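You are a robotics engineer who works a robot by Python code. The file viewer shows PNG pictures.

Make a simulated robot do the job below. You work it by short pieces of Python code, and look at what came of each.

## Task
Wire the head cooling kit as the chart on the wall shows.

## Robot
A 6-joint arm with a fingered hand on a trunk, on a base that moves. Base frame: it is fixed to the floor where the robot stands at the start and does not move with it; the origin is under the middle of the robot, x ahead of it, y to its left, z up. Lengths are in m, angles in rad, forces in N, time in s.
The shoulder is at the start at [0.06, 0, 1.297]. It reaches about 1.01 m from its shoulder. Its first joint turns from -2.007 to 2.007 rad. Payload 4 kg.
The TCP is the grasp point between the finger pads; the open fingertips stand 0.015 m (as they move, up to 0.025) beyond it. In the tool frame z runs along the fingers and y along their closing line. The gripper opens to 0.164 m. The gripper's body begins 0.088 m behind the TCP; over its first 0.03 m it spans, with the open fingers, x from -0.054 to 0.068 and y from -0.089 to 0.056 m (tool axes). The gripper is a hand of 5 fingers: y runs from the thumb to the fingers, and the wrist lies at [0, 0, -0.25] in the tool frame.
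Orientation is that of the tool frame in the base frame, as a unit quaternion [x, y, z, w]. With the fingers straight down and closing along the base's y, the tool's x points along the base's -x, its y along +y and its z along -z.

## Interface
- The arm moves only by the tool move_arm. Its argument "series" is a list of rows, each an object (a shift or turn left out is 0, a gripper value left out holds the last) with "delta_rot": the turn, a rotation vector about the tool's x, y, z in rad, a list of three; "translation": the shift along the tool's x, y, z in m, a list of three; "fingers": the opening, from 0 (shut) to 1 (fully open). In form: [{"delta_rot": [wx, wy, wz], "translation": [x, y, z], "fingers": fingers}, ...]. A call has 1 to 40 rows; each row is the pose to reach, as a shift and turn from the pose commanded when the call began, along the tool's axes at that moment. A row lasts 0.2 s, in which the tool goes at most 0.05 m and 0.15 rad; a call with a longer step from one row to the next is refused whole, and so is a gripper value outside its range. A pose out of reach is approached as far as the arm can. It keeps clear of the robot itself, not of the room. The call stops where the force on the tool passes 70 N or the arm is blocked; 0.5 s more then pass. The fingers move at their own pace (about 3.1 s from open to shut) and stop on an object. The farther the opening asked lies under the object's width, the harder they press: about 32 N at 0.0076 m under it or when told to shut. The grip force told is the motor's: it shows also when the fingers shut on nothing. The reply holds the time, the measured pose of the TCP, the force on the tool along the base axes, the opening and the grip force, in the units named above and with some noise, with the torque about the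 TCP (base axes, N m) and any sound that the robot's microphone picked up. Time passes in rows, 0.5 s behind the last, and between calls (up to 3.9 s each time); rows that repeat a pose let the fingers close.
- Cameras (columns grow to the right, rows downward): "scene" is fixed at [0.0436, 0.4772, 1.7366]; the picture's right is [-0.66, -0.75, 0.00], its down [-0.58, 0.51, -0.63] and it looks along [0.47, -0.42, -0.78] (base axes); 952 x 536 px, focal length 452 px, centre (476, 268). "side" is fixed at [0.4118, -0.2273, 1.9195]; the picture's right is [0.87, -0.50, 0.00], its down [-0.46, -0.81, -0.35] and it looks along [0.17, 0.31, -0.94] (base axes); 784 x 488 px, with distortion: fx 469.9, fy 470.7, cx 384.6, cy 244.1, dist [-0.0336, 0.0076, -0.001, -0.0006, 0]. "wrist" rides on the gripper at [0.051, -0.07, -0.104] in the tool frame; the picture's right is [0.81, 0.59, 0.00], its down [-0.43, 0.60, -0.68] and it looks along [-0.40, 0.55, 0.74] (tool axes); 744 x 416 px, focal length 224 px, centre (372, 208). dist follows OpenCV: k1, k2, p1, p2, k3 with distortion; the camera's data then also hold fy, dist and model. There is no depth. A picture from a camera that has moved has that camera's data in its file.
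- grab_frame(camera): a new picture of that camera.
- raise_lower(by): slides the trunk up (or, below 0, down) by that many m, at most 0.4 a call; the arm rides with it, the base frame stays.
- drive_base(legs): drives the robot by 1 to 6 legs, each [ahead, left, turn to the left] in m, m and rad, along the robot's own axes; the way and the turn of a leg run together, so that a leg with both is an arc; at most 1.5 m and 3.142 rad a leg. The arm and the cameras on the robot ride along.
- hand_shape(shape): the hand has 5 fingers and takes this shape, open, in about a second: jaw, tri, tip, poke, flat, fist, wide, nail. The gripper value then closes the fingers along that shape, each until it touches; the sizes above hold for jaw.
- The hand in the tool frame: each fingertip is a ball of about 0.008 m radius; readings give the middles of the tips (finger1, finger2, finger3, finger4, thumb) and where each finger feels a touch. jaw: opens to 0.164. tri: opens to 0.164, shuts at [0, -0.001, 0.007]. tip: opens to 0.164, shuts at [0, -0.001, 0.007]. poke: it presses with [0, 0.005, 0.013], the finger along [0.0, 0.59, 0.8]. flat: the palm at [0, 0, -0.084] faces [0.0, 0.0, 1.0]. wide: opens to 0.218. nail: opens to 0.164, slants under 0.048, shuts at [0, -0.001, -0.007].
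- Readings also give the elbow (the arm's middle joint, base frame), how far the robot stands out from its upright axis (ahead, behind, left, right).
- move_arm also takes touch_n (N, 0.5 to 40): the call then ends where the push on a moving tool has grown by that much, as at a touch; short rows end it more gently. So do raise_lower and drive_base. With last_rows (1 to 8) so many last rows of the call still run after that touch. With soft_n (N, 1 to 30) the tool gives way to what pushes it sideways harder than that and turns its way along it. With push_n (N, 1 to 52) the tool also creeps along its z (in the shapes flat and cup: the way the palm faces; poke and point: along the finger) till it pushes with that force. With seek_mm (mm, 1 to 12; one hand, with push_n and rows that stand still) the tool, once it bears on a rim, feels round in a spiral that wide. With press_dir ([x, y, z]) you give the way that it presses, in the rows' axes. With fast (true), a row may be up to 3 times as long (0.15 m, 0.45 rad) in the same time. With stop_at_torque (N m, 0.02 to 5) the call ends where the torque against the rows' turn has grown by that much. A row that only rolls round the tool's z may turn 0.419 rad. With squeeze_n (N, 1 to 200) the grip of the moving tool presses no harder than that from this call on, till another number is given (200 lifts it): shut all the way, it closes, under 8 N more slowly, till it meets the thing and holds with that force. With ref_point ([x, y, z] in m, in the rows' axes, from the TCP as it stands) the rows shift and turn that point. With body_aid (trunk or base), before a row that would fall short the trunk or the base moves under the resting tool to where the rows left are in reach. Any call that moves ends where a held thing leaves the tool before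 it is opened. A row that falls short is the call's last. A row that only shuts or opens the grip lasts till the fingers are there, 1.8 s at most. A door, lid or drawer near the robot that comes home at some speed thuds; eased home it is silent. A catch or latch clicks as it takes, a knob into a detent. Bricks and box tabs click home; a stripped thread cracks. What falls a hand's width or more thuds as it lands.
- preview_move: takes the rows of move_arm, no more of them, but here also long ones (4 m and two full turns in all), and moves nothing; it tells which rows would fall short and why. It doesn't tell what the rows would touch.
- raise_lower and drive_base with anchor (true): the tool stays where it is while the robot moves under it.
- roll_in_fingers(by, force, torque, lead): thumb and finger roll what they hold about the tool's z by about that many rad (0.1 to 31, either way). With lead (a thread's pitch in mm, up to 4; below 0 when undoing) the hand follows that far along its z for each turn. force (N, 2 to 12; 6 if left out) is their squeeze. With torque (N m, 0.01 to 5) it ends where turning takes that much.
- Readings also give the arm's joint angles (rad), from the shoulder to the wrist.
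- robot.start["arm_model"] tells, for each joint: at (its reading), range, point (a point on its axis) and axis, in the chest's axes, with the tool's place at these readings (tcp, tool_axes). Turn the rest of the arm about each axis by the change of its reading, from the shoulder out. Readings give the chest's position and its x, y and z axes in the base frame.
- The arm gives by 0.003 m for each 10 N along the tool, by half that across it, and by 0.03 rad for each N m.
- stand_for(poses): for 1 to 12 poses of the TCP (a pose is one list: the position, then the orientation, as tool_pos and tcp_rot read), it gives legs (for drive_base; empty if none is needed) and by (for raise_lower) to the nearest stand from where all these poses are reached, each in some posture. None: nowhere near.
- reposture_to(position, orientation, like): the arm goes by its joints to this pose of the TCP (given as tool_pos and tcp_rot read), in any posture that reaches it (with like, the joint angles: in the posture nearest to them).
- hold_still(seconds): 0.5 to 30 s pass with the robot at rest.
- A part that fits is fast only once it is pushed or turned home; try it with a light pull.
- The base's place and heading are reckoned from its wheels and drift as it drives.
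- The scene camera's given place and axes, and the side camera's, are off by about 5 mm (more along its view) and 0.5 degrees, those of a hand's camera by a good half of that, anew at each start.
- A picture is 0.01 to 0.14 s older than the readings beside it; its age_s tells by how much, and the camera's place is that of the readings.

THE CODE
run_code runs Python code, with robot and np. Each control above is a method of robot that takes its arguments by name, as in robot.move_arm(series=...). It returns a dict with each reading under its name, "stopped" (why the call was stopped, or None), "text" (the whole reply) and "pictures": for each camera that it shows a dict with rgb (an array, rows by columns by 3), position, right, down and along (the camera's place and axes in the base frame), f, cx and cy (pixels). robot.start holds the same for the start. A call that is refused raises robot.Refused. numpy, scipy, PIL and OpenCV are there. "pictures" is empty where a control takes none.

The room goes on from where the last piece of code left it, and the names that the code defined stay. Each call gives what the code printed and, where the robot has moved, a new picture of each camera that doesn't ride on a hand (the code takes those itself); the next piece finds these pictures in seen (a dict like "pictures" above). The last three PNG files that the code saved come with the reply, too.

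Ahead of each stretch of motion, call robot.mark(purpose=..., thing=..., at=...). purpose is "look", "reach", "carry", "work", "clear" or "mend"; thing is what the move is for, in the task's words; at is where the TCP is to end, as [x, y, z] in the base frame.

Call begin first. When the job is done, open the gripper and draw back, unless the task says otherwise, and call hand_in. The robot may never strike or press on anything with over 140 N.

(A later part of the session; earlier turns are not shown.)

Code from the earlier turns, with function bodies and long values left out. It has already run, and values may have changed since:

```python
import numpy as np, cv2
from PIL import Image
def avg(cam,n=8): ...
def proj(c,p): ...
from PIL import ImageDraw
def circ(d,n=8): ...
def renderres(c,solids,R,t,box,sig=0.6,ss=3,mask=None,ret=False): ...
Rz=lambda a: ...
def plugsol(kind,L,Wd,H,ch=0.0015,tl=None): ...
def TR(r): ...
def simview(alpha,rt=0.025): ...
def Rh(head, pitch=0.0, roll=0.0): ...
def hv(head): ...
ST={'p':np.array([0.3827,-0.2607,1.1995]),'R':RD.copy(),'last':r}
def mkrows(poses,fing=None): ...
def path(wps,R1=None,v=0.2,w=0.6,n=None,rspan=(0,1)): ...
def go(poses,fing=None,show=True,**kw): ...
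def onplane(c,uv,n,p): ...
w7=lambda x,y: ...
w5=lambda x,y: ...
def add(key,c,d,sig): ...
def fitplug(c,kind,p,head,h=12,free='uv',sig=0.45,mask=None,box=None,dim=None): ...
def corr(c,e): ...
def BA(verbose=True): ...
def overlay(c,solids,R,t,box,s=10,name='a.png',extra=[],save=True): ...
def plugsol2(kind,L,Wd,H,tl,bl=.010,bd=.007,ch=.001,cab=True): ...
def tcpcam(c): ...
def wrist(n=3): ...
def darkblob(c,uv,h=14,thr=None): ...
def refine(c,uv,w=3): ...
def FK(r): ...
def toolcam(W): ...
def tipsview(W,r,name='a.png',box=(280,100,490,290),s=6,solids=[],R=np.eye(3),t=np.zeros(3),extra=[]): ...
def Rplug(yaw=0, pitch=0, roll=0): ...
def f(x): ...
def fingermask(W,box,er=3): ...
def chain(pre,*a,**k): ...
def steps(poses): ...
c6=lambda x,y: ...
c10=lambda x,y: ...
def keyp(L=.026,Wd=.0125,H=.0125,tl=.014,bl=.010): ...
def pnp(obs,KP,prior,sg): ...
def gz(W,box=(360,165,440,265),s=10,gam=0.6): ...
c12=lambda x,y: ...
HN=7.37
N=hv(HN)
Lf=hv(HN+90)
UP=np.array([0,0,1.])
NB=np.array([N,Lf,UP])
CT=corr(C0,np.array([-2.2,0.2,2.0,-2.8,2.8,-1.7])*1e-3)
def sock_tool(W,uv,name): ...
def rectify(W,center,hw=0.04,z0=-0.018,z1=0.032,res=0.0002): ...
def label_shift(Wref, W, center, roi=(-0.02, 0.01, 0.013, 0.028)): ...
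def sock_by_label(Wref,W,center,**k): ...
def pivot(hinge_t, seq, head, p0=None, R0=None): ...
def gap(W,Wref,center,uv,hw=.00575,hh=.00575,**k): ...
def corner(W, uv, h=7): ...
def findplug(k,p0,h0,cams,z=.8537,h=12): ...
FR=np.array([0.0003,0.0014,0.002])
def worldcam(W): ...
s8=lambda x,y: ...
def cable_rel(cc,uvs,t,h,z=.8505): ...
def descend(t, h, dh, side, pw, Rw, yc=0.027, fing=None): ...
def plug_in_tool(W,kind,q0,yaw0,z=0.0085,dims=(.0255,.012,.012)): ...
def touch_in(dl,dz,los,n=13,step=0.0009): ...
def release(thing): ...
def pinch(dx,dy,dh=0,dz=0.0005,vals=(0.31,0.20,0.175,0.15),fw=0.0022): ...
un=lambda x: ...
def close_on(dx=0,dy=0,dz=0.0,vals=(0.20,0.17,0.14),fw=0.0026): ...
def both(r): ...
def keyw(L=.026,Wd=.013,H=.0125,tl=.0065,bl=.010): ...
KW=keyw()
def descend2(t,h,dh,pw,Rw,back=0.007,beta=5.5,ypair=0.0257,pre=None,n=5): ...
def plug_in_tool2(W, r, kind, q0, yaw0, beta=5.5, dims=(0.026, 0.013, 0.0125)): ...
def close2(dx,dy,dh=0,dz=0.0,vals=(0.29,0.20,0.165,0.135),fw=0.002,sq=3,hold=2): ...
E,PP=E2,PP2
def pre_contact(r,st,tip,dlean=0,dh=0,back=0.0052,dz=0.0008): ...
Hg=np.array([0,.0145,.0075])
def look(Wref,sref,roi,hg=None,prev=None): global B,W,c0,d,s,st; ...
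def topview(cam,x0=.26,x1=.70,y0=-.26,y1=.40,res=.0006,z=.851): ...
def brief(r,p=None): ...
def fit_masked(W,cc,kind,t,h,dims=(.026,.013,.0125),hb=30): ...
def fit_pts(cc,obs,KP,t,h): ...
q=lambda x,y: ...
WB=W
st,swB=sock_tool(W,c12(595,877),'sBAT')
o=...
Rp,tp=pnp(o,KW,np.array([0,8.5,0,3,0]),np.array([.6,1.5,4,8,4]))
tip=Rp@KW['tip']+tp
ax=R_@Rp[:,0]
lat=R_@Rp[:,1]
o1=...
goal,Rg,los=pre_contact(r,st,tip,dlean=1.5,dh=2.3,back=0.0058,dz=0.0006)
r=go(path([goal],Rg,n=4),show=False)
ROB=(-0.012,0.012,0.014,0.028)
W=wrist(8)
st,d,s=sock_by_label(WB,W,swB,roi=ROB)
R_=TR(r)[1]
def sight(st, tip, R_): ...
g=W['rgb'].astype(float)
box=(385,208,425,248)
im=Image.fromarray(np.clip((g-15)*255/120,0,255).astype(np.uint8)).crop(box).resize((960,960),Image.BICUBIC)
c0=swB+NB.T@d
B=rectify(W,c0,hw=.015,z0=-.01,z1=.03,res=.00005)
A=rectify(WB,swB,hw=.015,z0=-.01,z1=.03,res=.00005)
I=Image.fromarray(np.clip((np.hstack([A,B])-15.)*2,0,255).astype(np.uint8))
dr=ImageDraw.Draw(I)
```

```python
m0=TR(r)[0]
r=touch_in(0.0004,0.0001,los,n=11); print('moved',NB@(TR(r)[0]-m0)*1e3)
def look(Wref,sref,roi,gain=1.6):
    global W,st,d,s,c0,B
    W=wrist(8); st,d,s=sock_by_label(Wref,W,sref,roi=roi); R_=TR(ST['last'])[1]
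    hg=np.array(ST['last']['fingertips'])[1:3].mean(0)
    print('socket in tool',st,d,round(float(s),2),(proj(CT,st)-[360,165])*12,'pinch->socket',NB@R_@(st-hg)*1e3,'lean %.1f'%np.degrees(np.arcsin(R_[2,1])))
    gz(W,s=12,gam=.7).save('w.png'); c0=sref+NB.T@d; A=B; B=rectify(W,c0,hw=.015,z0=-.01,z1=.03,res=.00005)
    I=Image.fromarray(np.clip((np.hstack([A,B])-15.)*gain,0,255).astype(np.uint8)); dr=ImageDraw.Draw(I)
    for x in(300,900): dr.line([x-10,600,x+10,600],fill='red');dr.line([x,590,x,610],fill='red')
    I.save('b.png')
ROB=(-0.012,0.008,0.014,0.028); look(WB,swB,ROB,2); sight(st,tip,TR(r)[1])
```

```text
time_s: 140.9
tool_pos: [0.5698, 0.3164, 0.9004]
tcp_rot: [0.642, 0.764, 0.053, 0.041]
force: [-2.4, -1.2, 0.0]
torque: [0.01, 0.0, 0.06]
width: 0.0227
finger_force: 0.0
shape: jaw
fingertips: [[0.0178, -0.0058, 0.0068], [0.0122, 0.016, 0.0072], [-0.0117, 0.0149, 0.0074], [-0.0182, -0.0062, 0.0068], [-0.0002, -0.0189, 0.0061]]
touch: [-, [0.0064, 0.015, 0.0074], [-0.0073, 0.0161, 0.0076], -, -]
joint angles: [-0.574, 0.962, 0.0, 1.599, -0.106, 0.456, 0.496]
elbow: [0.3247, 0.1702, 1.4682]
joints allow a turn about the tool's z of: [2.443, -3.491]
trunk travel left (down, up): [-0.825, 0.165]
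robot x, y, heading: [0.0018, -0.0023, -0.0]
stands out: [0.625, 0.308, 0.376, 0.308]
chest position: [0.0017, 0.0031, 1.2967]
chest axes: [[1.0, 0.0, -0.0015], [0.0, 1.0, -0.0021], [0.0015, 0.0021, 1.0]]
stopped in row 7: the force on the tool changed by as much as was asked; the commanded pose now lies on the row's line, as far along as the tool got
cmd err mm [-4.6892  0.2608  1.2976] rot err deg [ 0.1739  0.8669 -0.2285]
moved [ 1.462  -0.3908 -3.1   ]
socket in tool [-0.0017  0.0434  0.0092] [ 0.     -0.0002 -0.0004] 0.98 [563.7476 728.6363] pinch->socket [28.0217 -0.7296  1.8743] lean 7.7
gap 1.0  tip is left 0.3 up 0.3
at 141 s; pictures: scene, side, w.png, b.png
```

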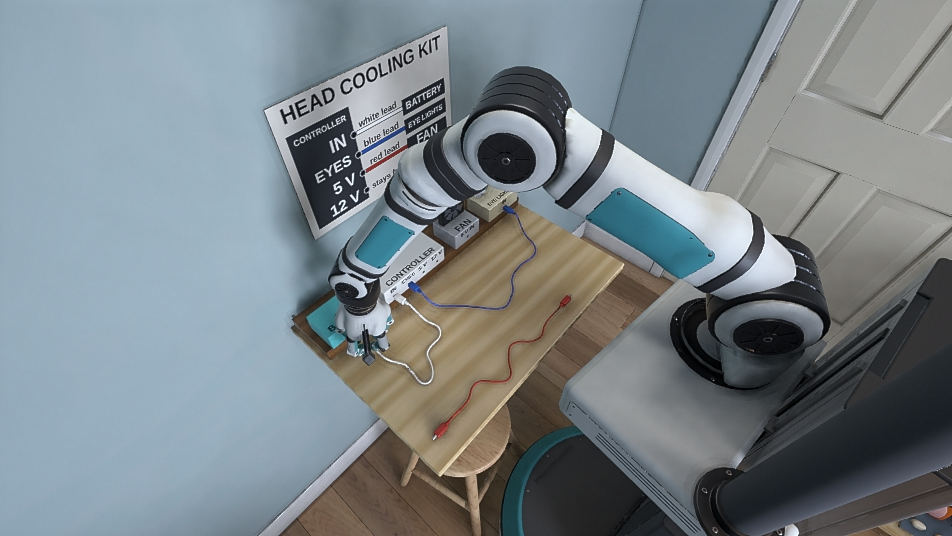

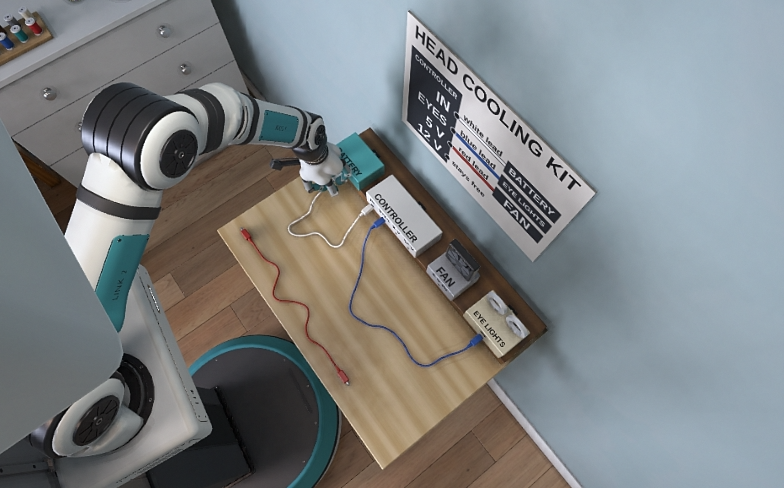

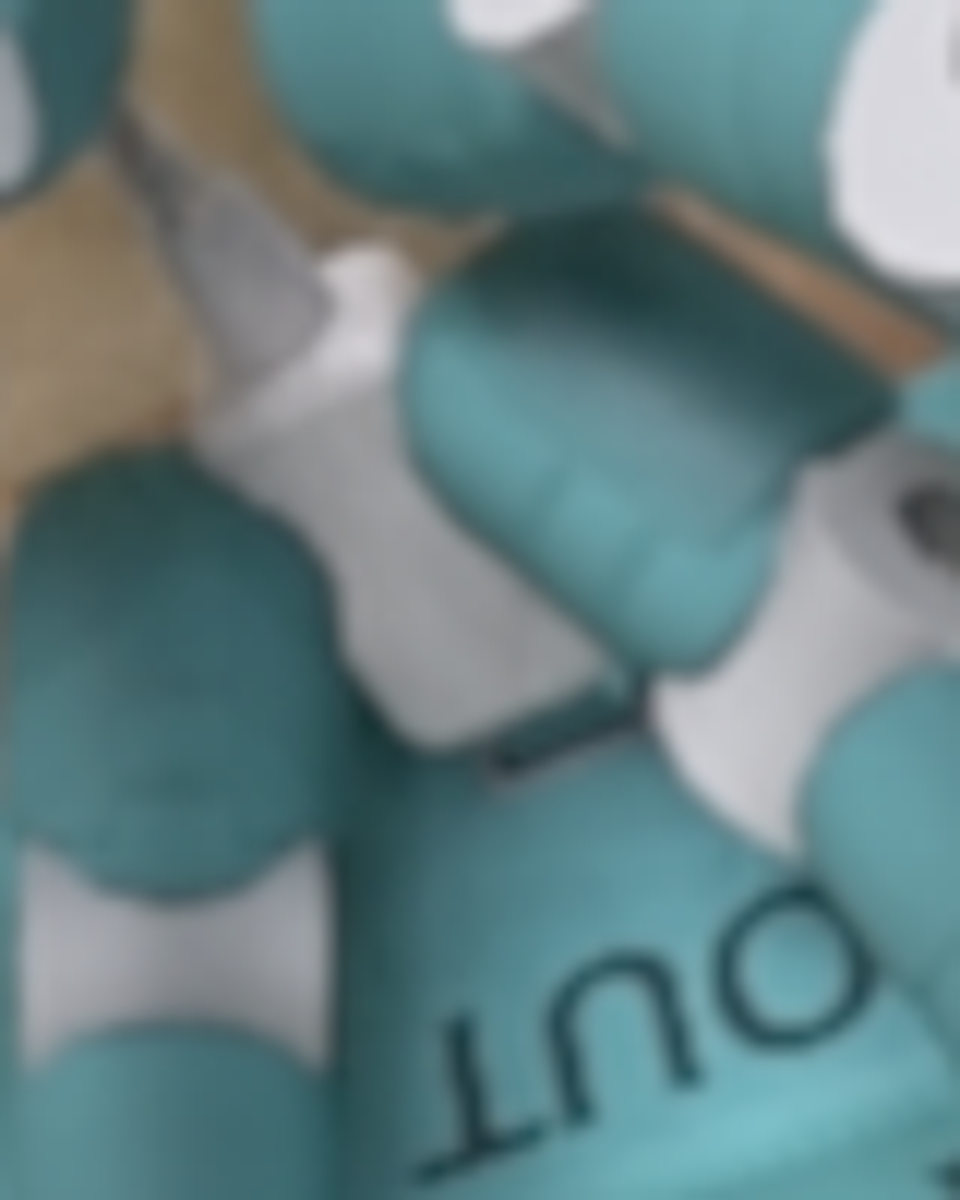

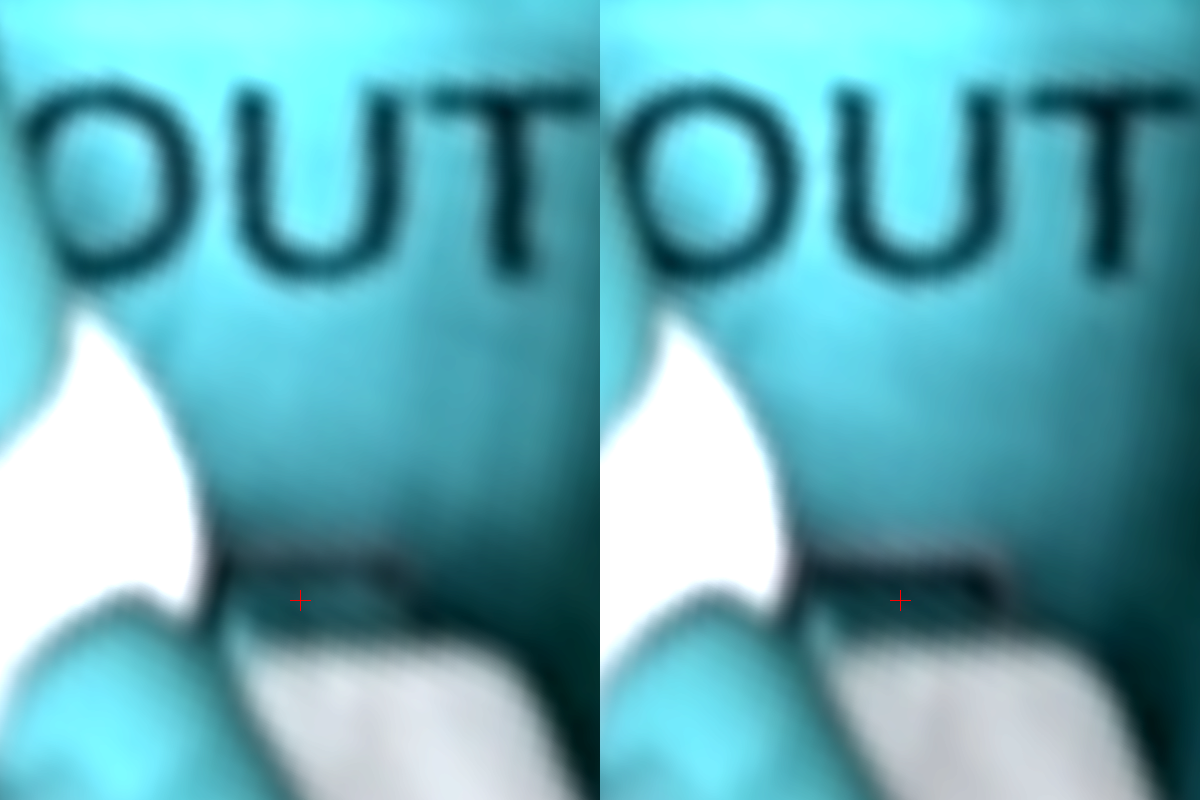

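```python
robot.mark(purpose='work',thing='white plug into BATTERY OUT',at=(ST['p']+0.008*N+0.004*UP).tolist())
m0=TR(r)[0]
poses=pivot(Hg,[(1.2,0.5,0.3),(2.0,1.7,1),(2.7,3.2,2),(3.3,4.7,3),(3.9,6.1,4),(4.5,7.4,5),(5.2,8.5,6),(6.2,9.4,6.7),(7.2,10.0,7)],HN,p0=ST['p']-0.0003*Lf)
r=go(poses,touch_n=14,show=False); brief(r); print('moved',NB@(TR(r)[0]-m0)*1e3,r['torque']); look(WB,swB,(-0.012,0.005,0.014,0.028),1.6)
```

```text
None | heard None | F [-8.   0.1 -0.6] | tips [[0.0122, 0.016, 0.0072], [-0.0117, 0.0149, 0.0074]] | touch [None, [0.0065, 0.0157, 0.0094], [-0.0067, 0.0146, 0.0081], None, None] | pos [0.5754, 0.3162, 0.9068]
moved [ 5.5281 -0.9167  6.4   ] [-0.03, 0.16, 0.02]
socket in tool [0.     0.0359 0.0192] [ 0.      0.     -0.0002] 0.91 [509.322  531.7491] pinch->socket [22.759   0.7623 -6.4378] lean 14.4
at 143 s; pictures: scene, side, w.png, b.png
```

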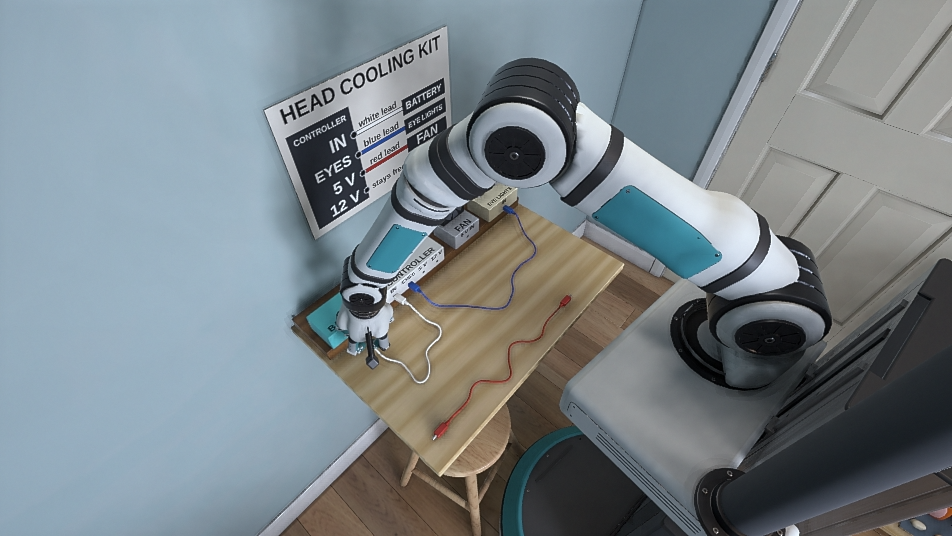

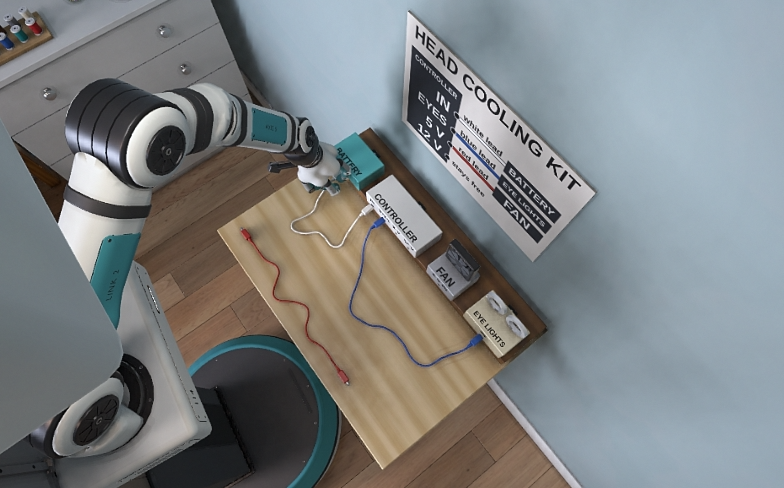

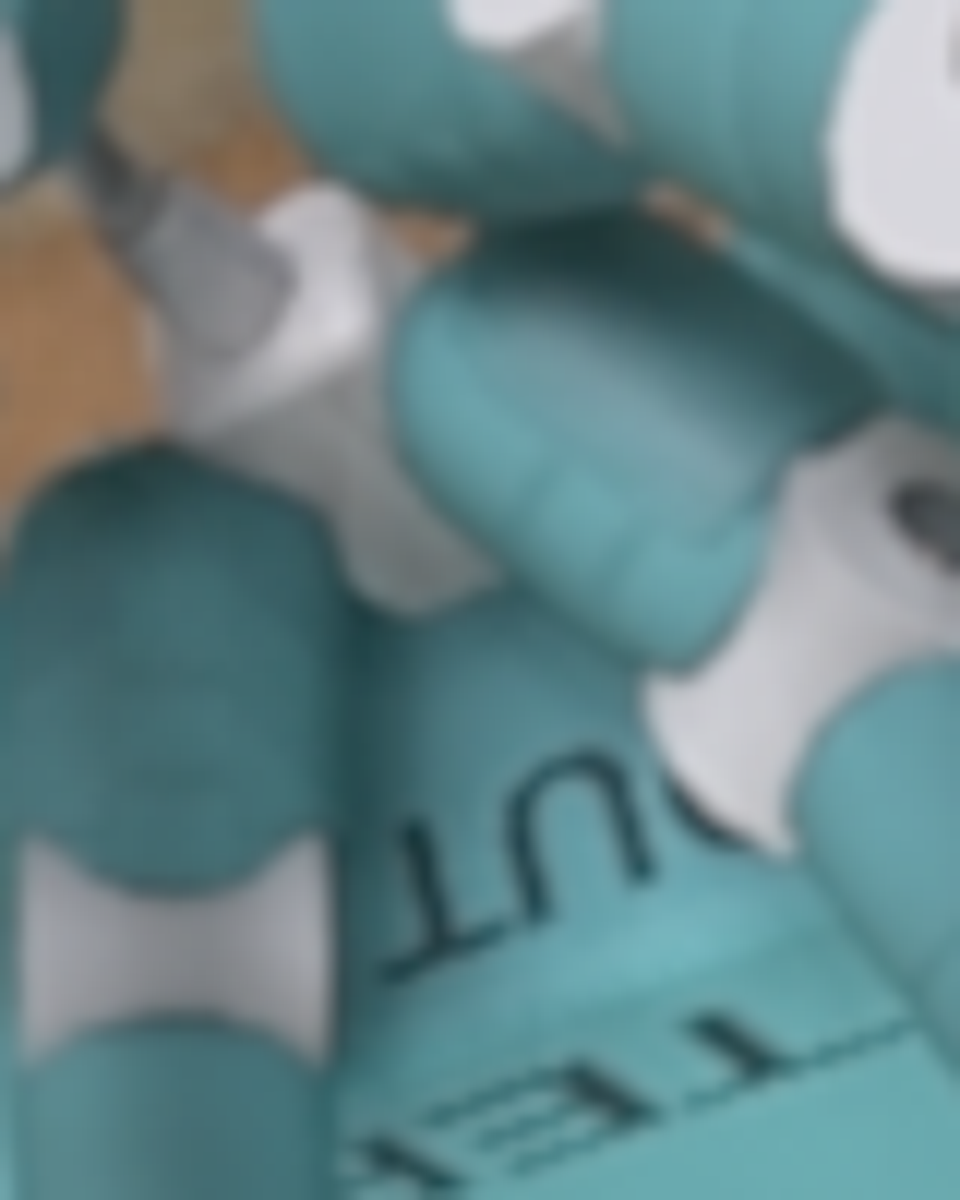

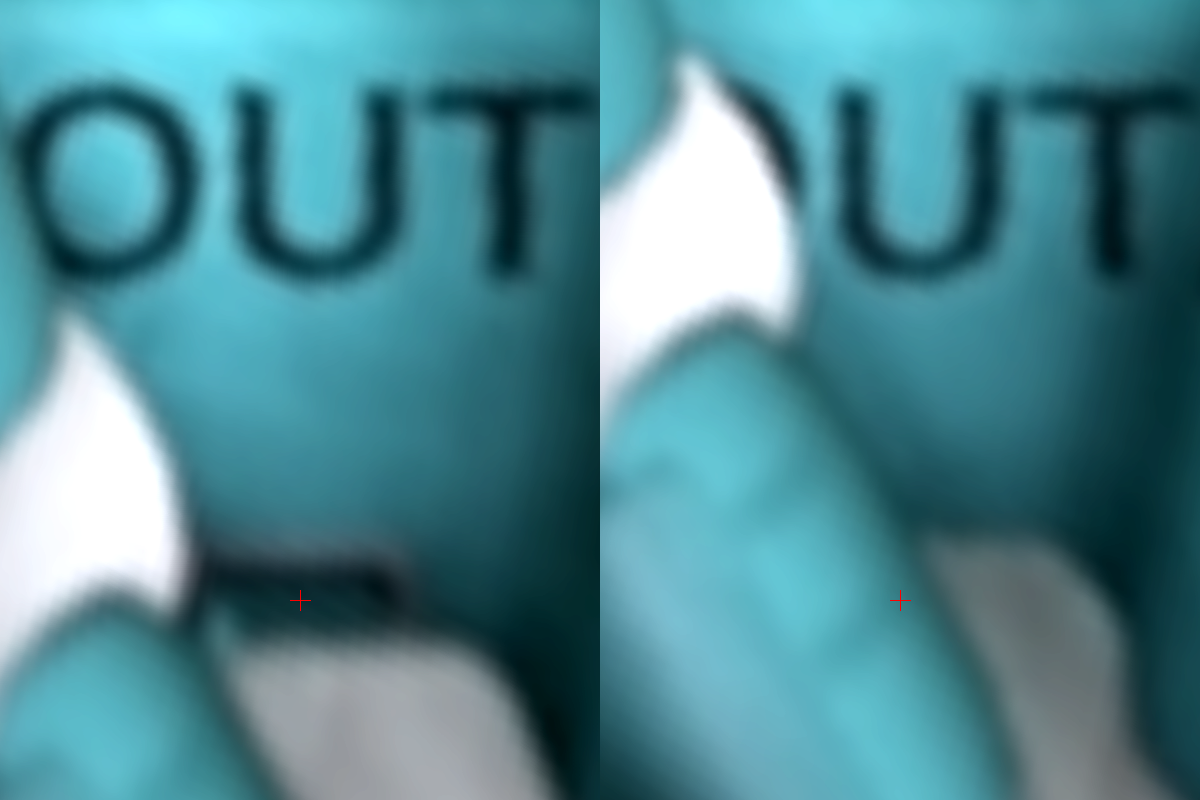

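```python
m0=TR(r)[0]
poses=pivot(Hg,[(1.2,-0.3,0.2),(2.6,-0.5,0.4),(4,-0.6,0.6),(5.3,-0.6,0.8),(6.3,-0.6,0.9)],HN)
r=go(poses,touch_n=12,show=False); brief(r); print('moved',NB@(TR(r)[0]-m0)*1e3,r['torque'],NB@(TR(r)[0]-poses[-1][0])*1e3); look(WB,swB,(-0.012,0.004,0.014,0.028),1.6)
```

```text
None | heard snap | F [-12.2   0.5  -1. ] | tips [[0.012, 0.0141, 0.006], [-0.0112, 0.0134, 0.0061]] | touch [None, [0.0069, 0.0151, 0.0097], [-0.0072, 0.0133, 0.0088], None, None] | pos [0.5792, 0.3164, 0.9073]
moved [ 3.7943 -0.2891  0.5   ] [0.01, 0.05, 0.02] [-3.5992 -0.9058 -0.329 ]
socket in tool [-0.0001  0.0326  0.0193] [-0.      0.0002  0.0002] 0.97 [479.759  499.6397] pinch->socket [21.6669  0.4646 -7.7257] lean 15.5
at 145 s; pictures: scene, side, w.png, b.png
```

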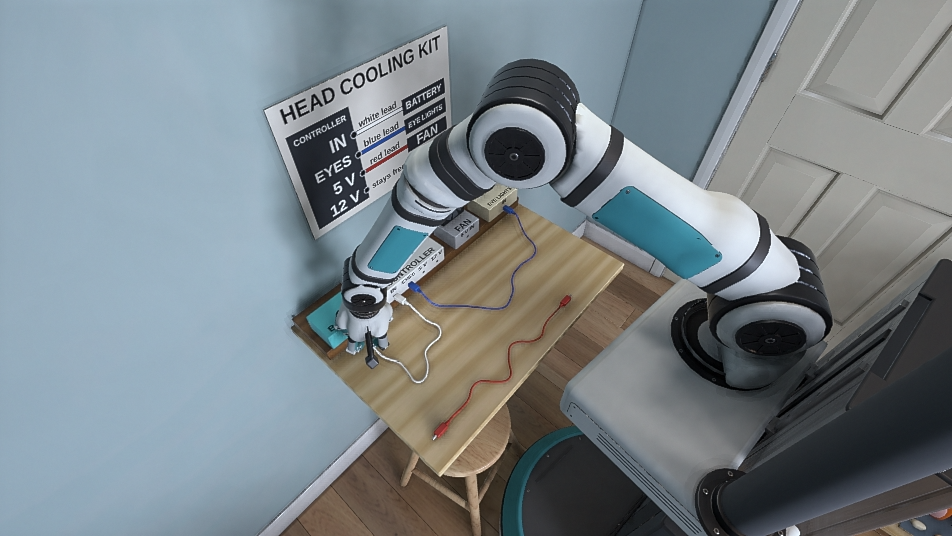

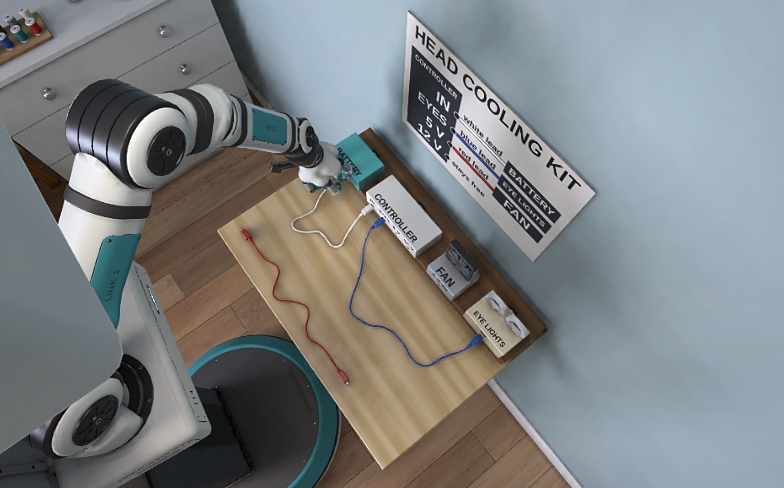

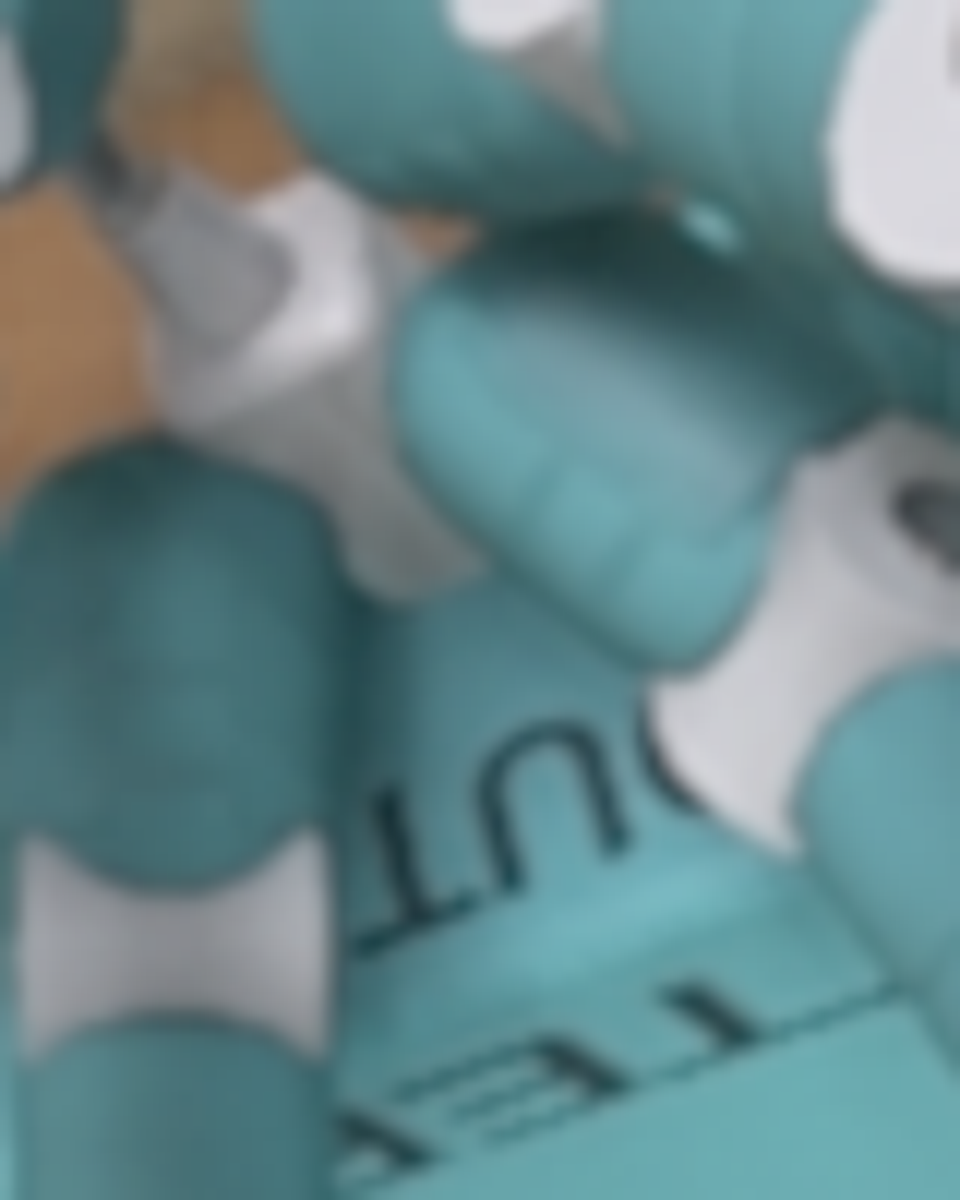

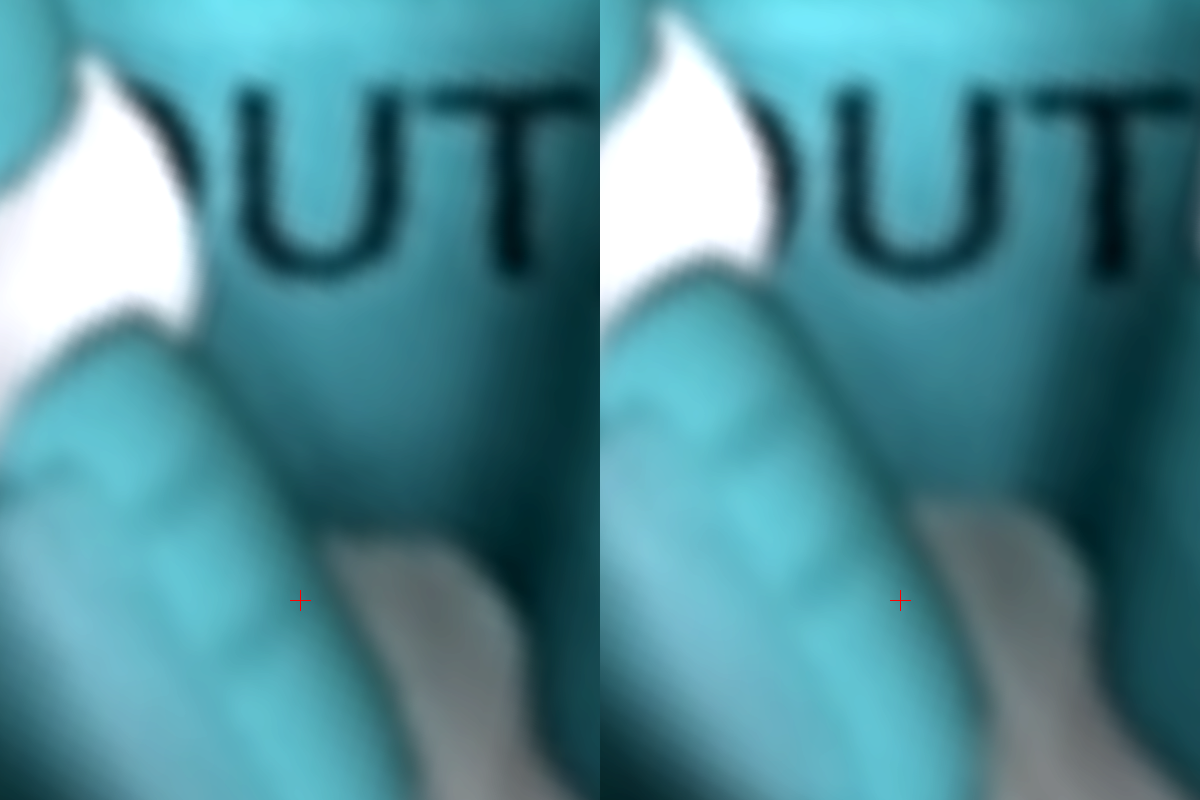

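```python
robot.mark(purpose='work',thing='white plug in BATTERY OUT: light pull',at=(ST['p']-0.0135*N-0.002*UP).tolist())
r=go(pivot(Hg,[(-3,-0.5,0),(-7,-1.2,0),(-10.5,-1.7,0),(-12.5,-2,0),(-13.5,-2,0)],HN),show=False); brief(r); look(WB,swB,(-0.012,0.004,0.014,0.028),1.6)
S=corr(avg('scene',8),E['S']); D=corr(avg('side',8),E['D']); topview(D).save('a.png')
tR,hR=findplug('red',PP['redR'],-83,[S,D],h=14); Image.open('b.png').save('c.png')
look(WB,swB,(-0.012,0.004,0.014,0.028),1.6); Image.open('a.png').save('a2.png')
```

```text
None | heard None | F [ 3.2 -0.  -0.4] | tips [[0.0124, 0.0202, 0.0086], [-0.012, 0.0201, 0.0083]] | touch [None, [0.0068, 0.0196, 0.0094], [-0.0078, 0.0201, 0.0105], None, None] | pos [0.5711, 0.3167, 0.906]
socket in tool [-0.0009  0.039   0.0196] [ 0.     -0.0002  0.0008] 0.98 [520.8551 562.5097] pinch->socket [21.1874 -0.1498 -5.5598] lean 15.9
red [ 0.3758 -0.1028  0.8537] head -82.02952514569039 from face 0.2900864037650831
socket in tool [-0.0009  0.039   0.0196] [ 0.     -0.0002  0.0008] 0.98 [520.8551 562.5097] pinch->socket [21.1874 -0.1498 -5.5598] lean 15.9
at 146 s; pictures: scene, side, w.png, b.png, a2.png
```

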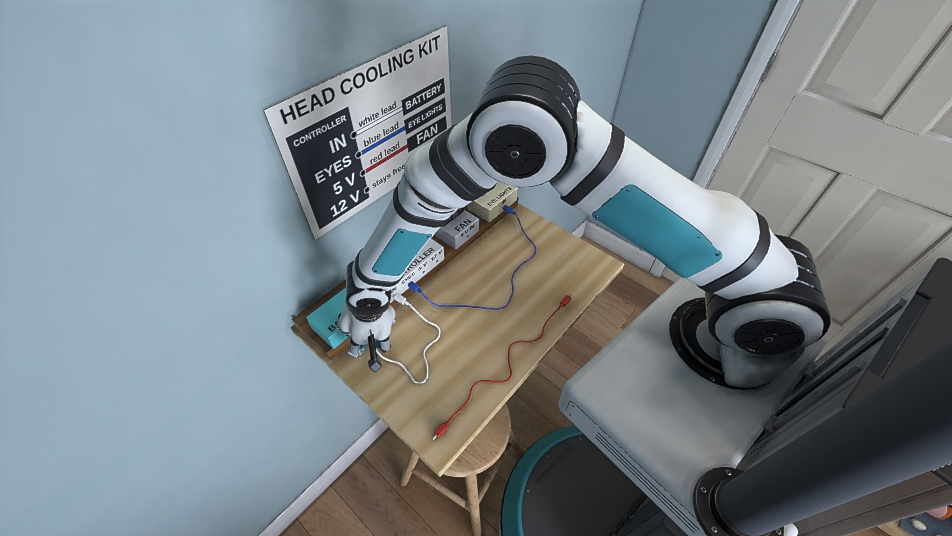

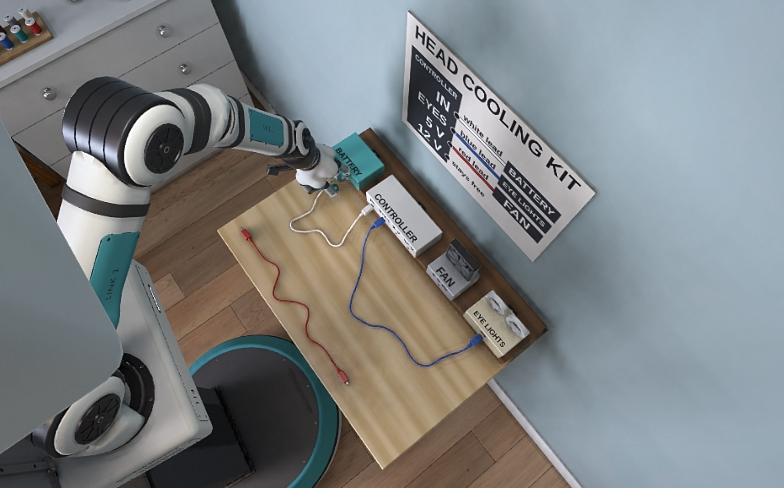

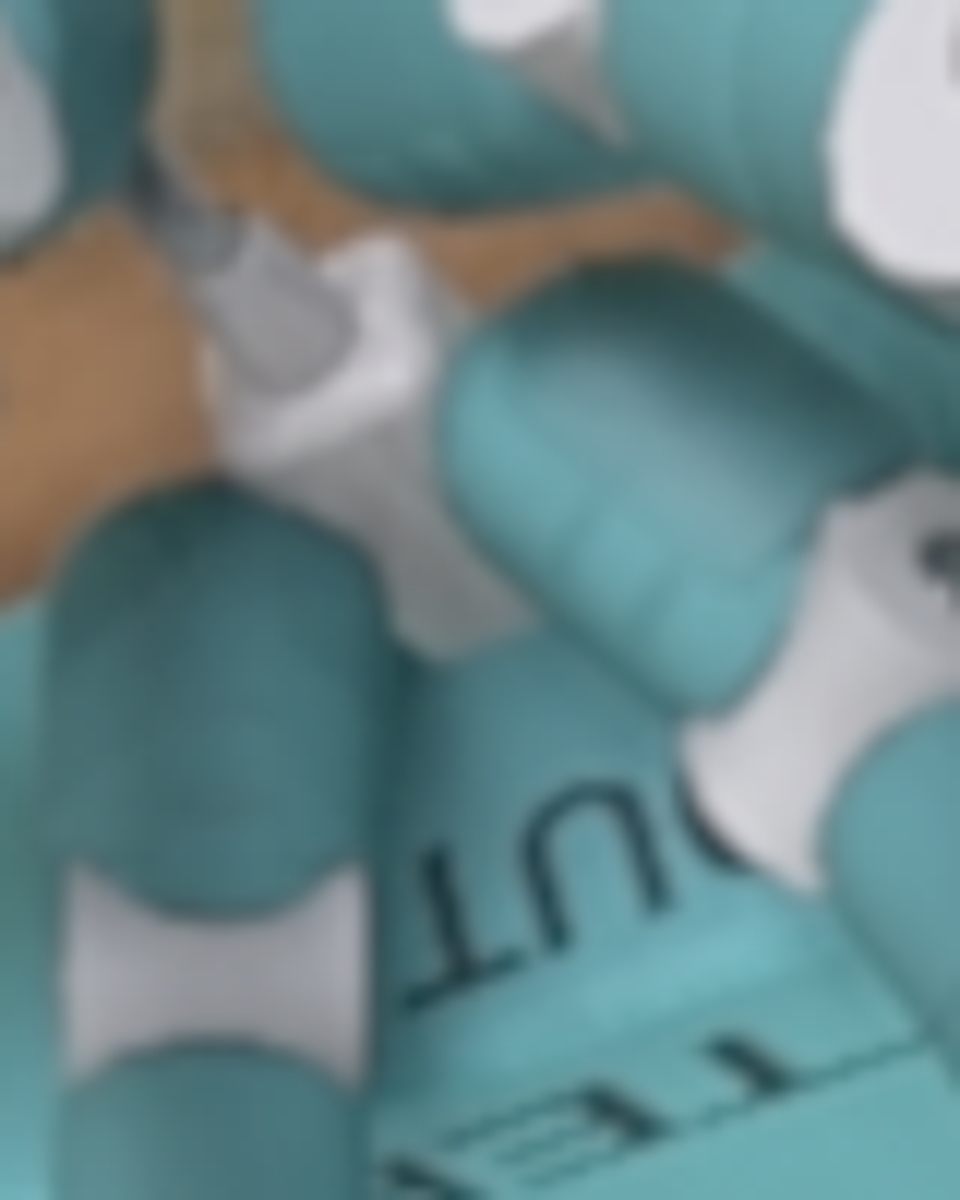

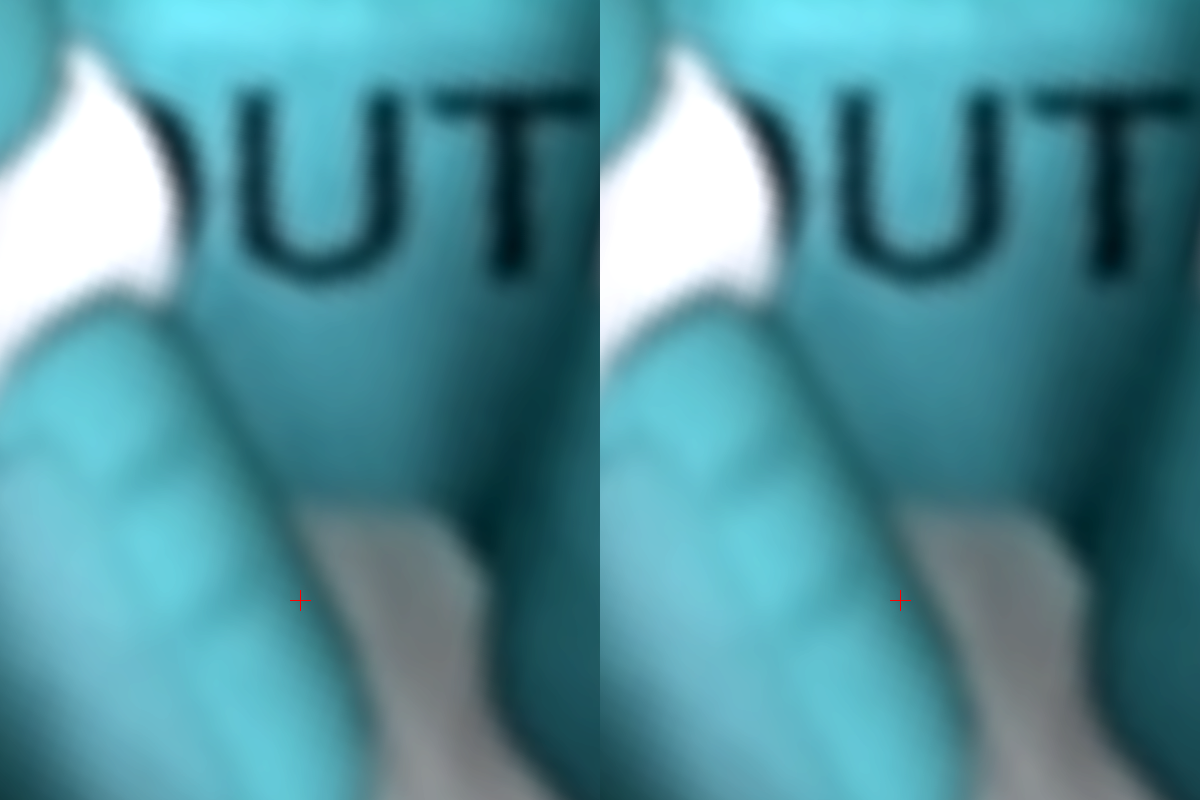

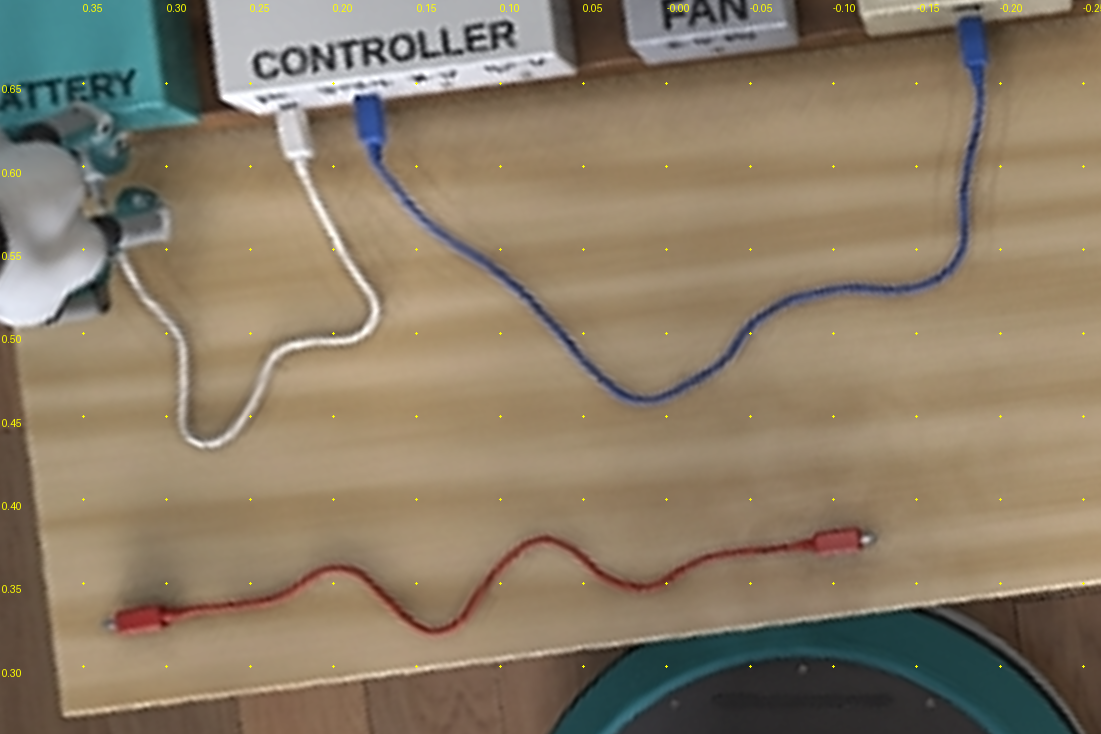

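```python
up1=release('white plug in BATTERY OUT')
Wchk=wrist(4); Image.fromarray(Wchk['rgb']).crop((280,100,490,310)).resize((840,840),Image.BICUBIC).save('c.png')
Rc=Rh(hR+4,-5.5); hov=tR-0.0255*hv(hR+4)+FR; hov[2]=0.885
robot.mark(purpose='reach',thing='right red plug',at=hov.tolist())
poses=path([up1-0.04*N-0.02*Lf+0.012*UP,np.array([0.43,0.10,0.945]),hov+np.array([0.004,0.025,0.022]),hov],Rc,n=18,rspan=(0.12,0.93)); print(steps(poses))
pv=robot.preview_move(series=mkrows(poses)); print(pv['text'][:300])
r=go(poses,show=False); brief(r)
W=wrist(4); cc,pw,Rw=worldcam(W); t,h=findplug('red',tR,hR,[cc],h=26); tipsview(W,r); print(pw)
```

```text
None None [0.6, -0.5, 0.5]
(np.float64(0.035663580271887214), np.float64(0.1442512005130369))
every row is in reach
fingertips at the last pose, as now bent (base frame): [[0.397, -0.059, 0.881], [0.392, -0.096, 0.878], [0.361, -0.104, 0.878], [0.34, -0.071, 0.881], [0.364, -0.045, 0.884]]
None | heard None | F [-0.3  0.  -1.3] | tips [[0.0183, 0.0249, 0.007], [-0.0189, 0.0246, 0.0067]] | touch None | pos [0.37, -0.075, 0.8868]
red [ 0.3763 -0.105   0.8537] head -84.70498009608471 from face 0.28987037750839617
[ 0.3708 -0.076   0.8871]
at 152 s; pictures: scene, side, c.png, b.png, a.png
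```

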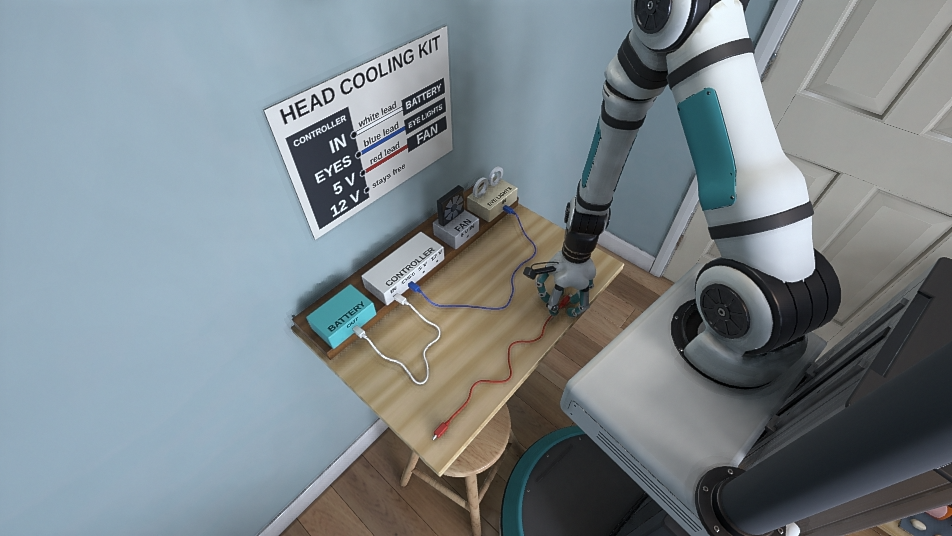

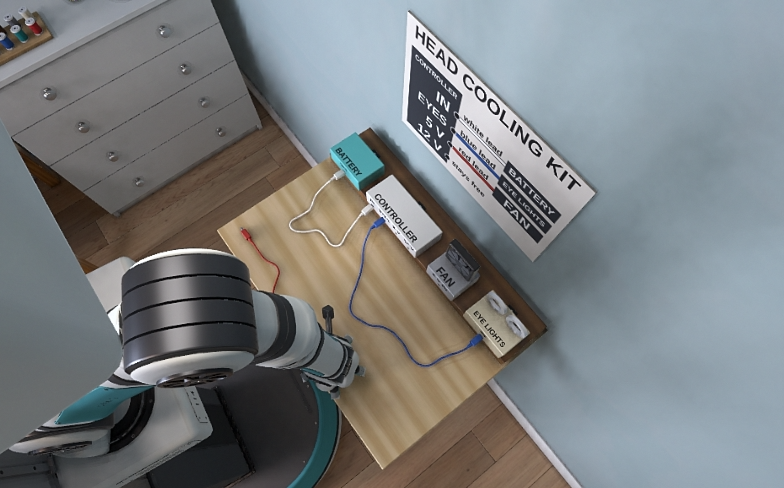

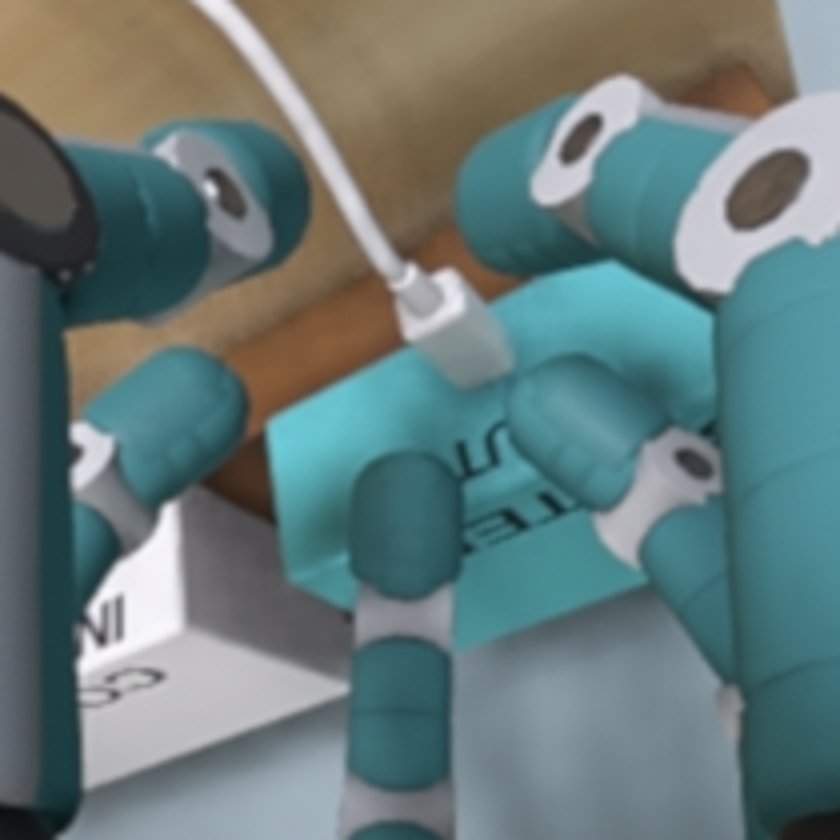

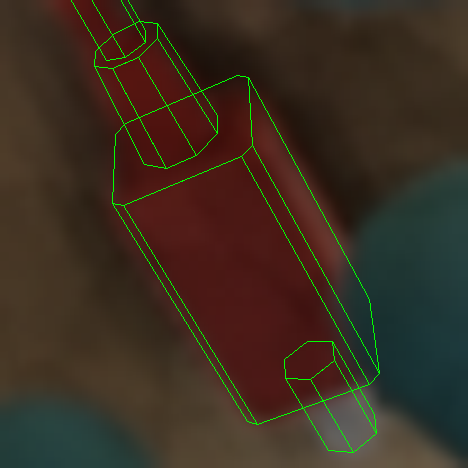

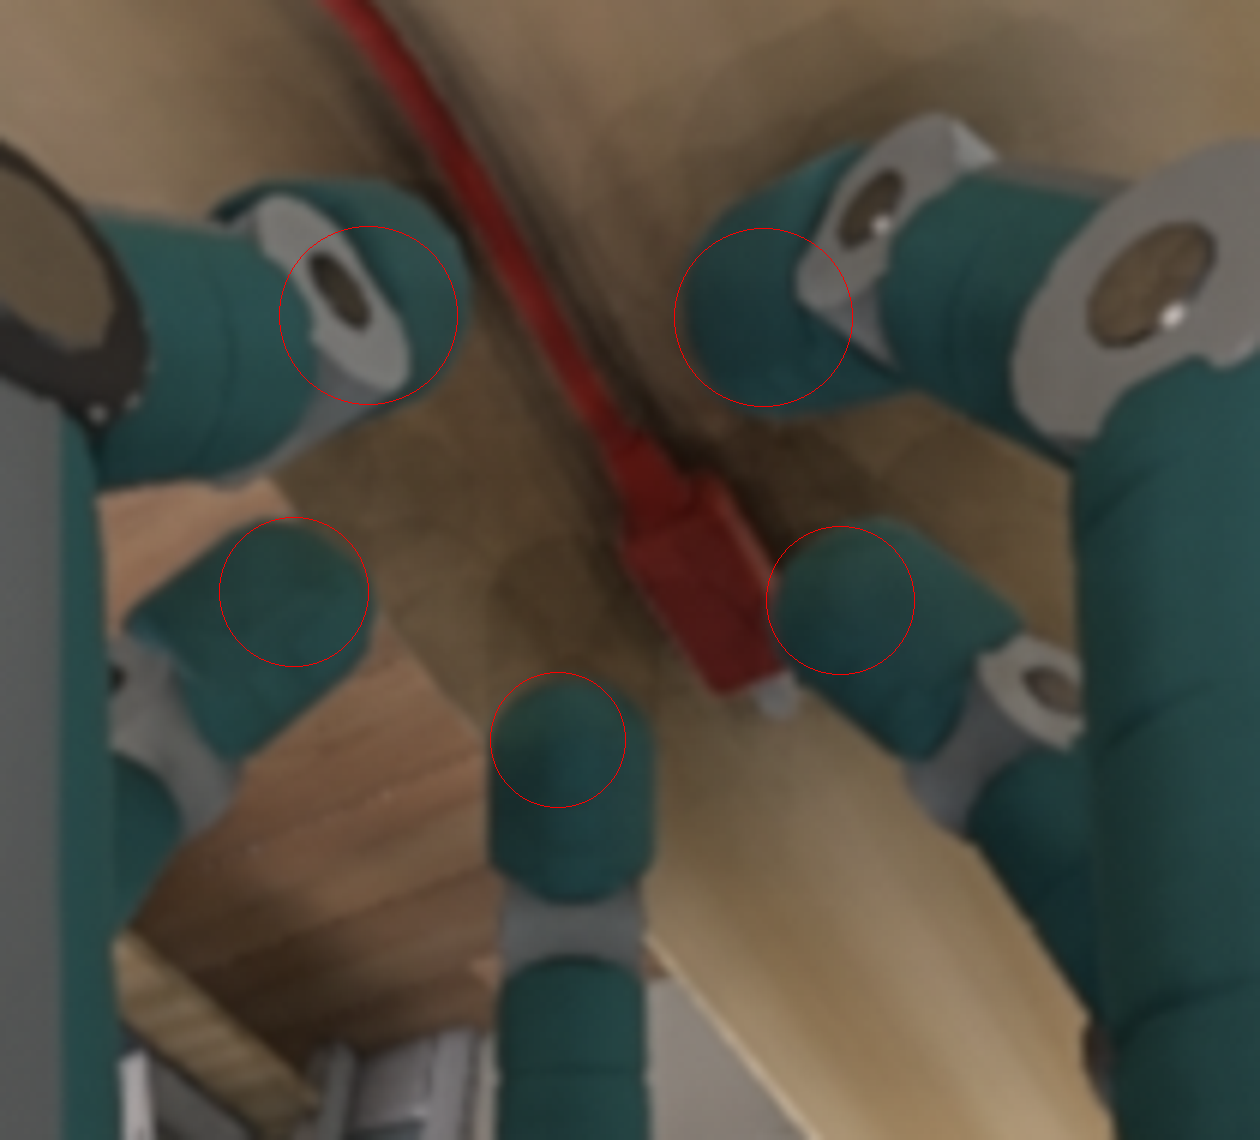

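```python
poses,T=descend2(t,h,4,pw,Rw,back=0.008,n=4)
a=poses[3][0]; Rc=poses[-1][1]; poses=path([a+0.009*UP,a+0.003*UP],Rc,n=4,rspan=(0,.7))+[(a+(0.002-0.001*i)*UP,Rc) for i in range(10)]
print(a); r=go(poses,touch_n=2.0,show=False); brief(r)
W=wrist(6); cc,pw,Rw=worldcam(W); print(pw); u=plug_in_tool2(W,r,'red',np.array([0,.027]),-4,dims=(.026,.0125,.0125)); gz(W,s=12,gam=.6).save('w.png')
```

```text
[ 0.3725 -0.0787  0.8663]
stopped in row 9: the force on the tool changed by as much as was asked; the commanded pose now lies on the row's line, as far along as the tool got | heard None | F [ 0.5 -0.6  0.5] | tips [[0.0178, 0.0251, 0.0059], [-0.0173, 0.0258, 0.006]] | touch [None, [0.0125, 0.0269, 0.0158], None, None, None] | pos [0.3723, -0.0782, 0.8673]
[ 0.3724 -0.0778  0.867 ]
plug in tool [0.0006 0.0256 0.0087] yaw -3.1737577346510246
at 154 s; pictures: scene, side, a.png, w.png
```

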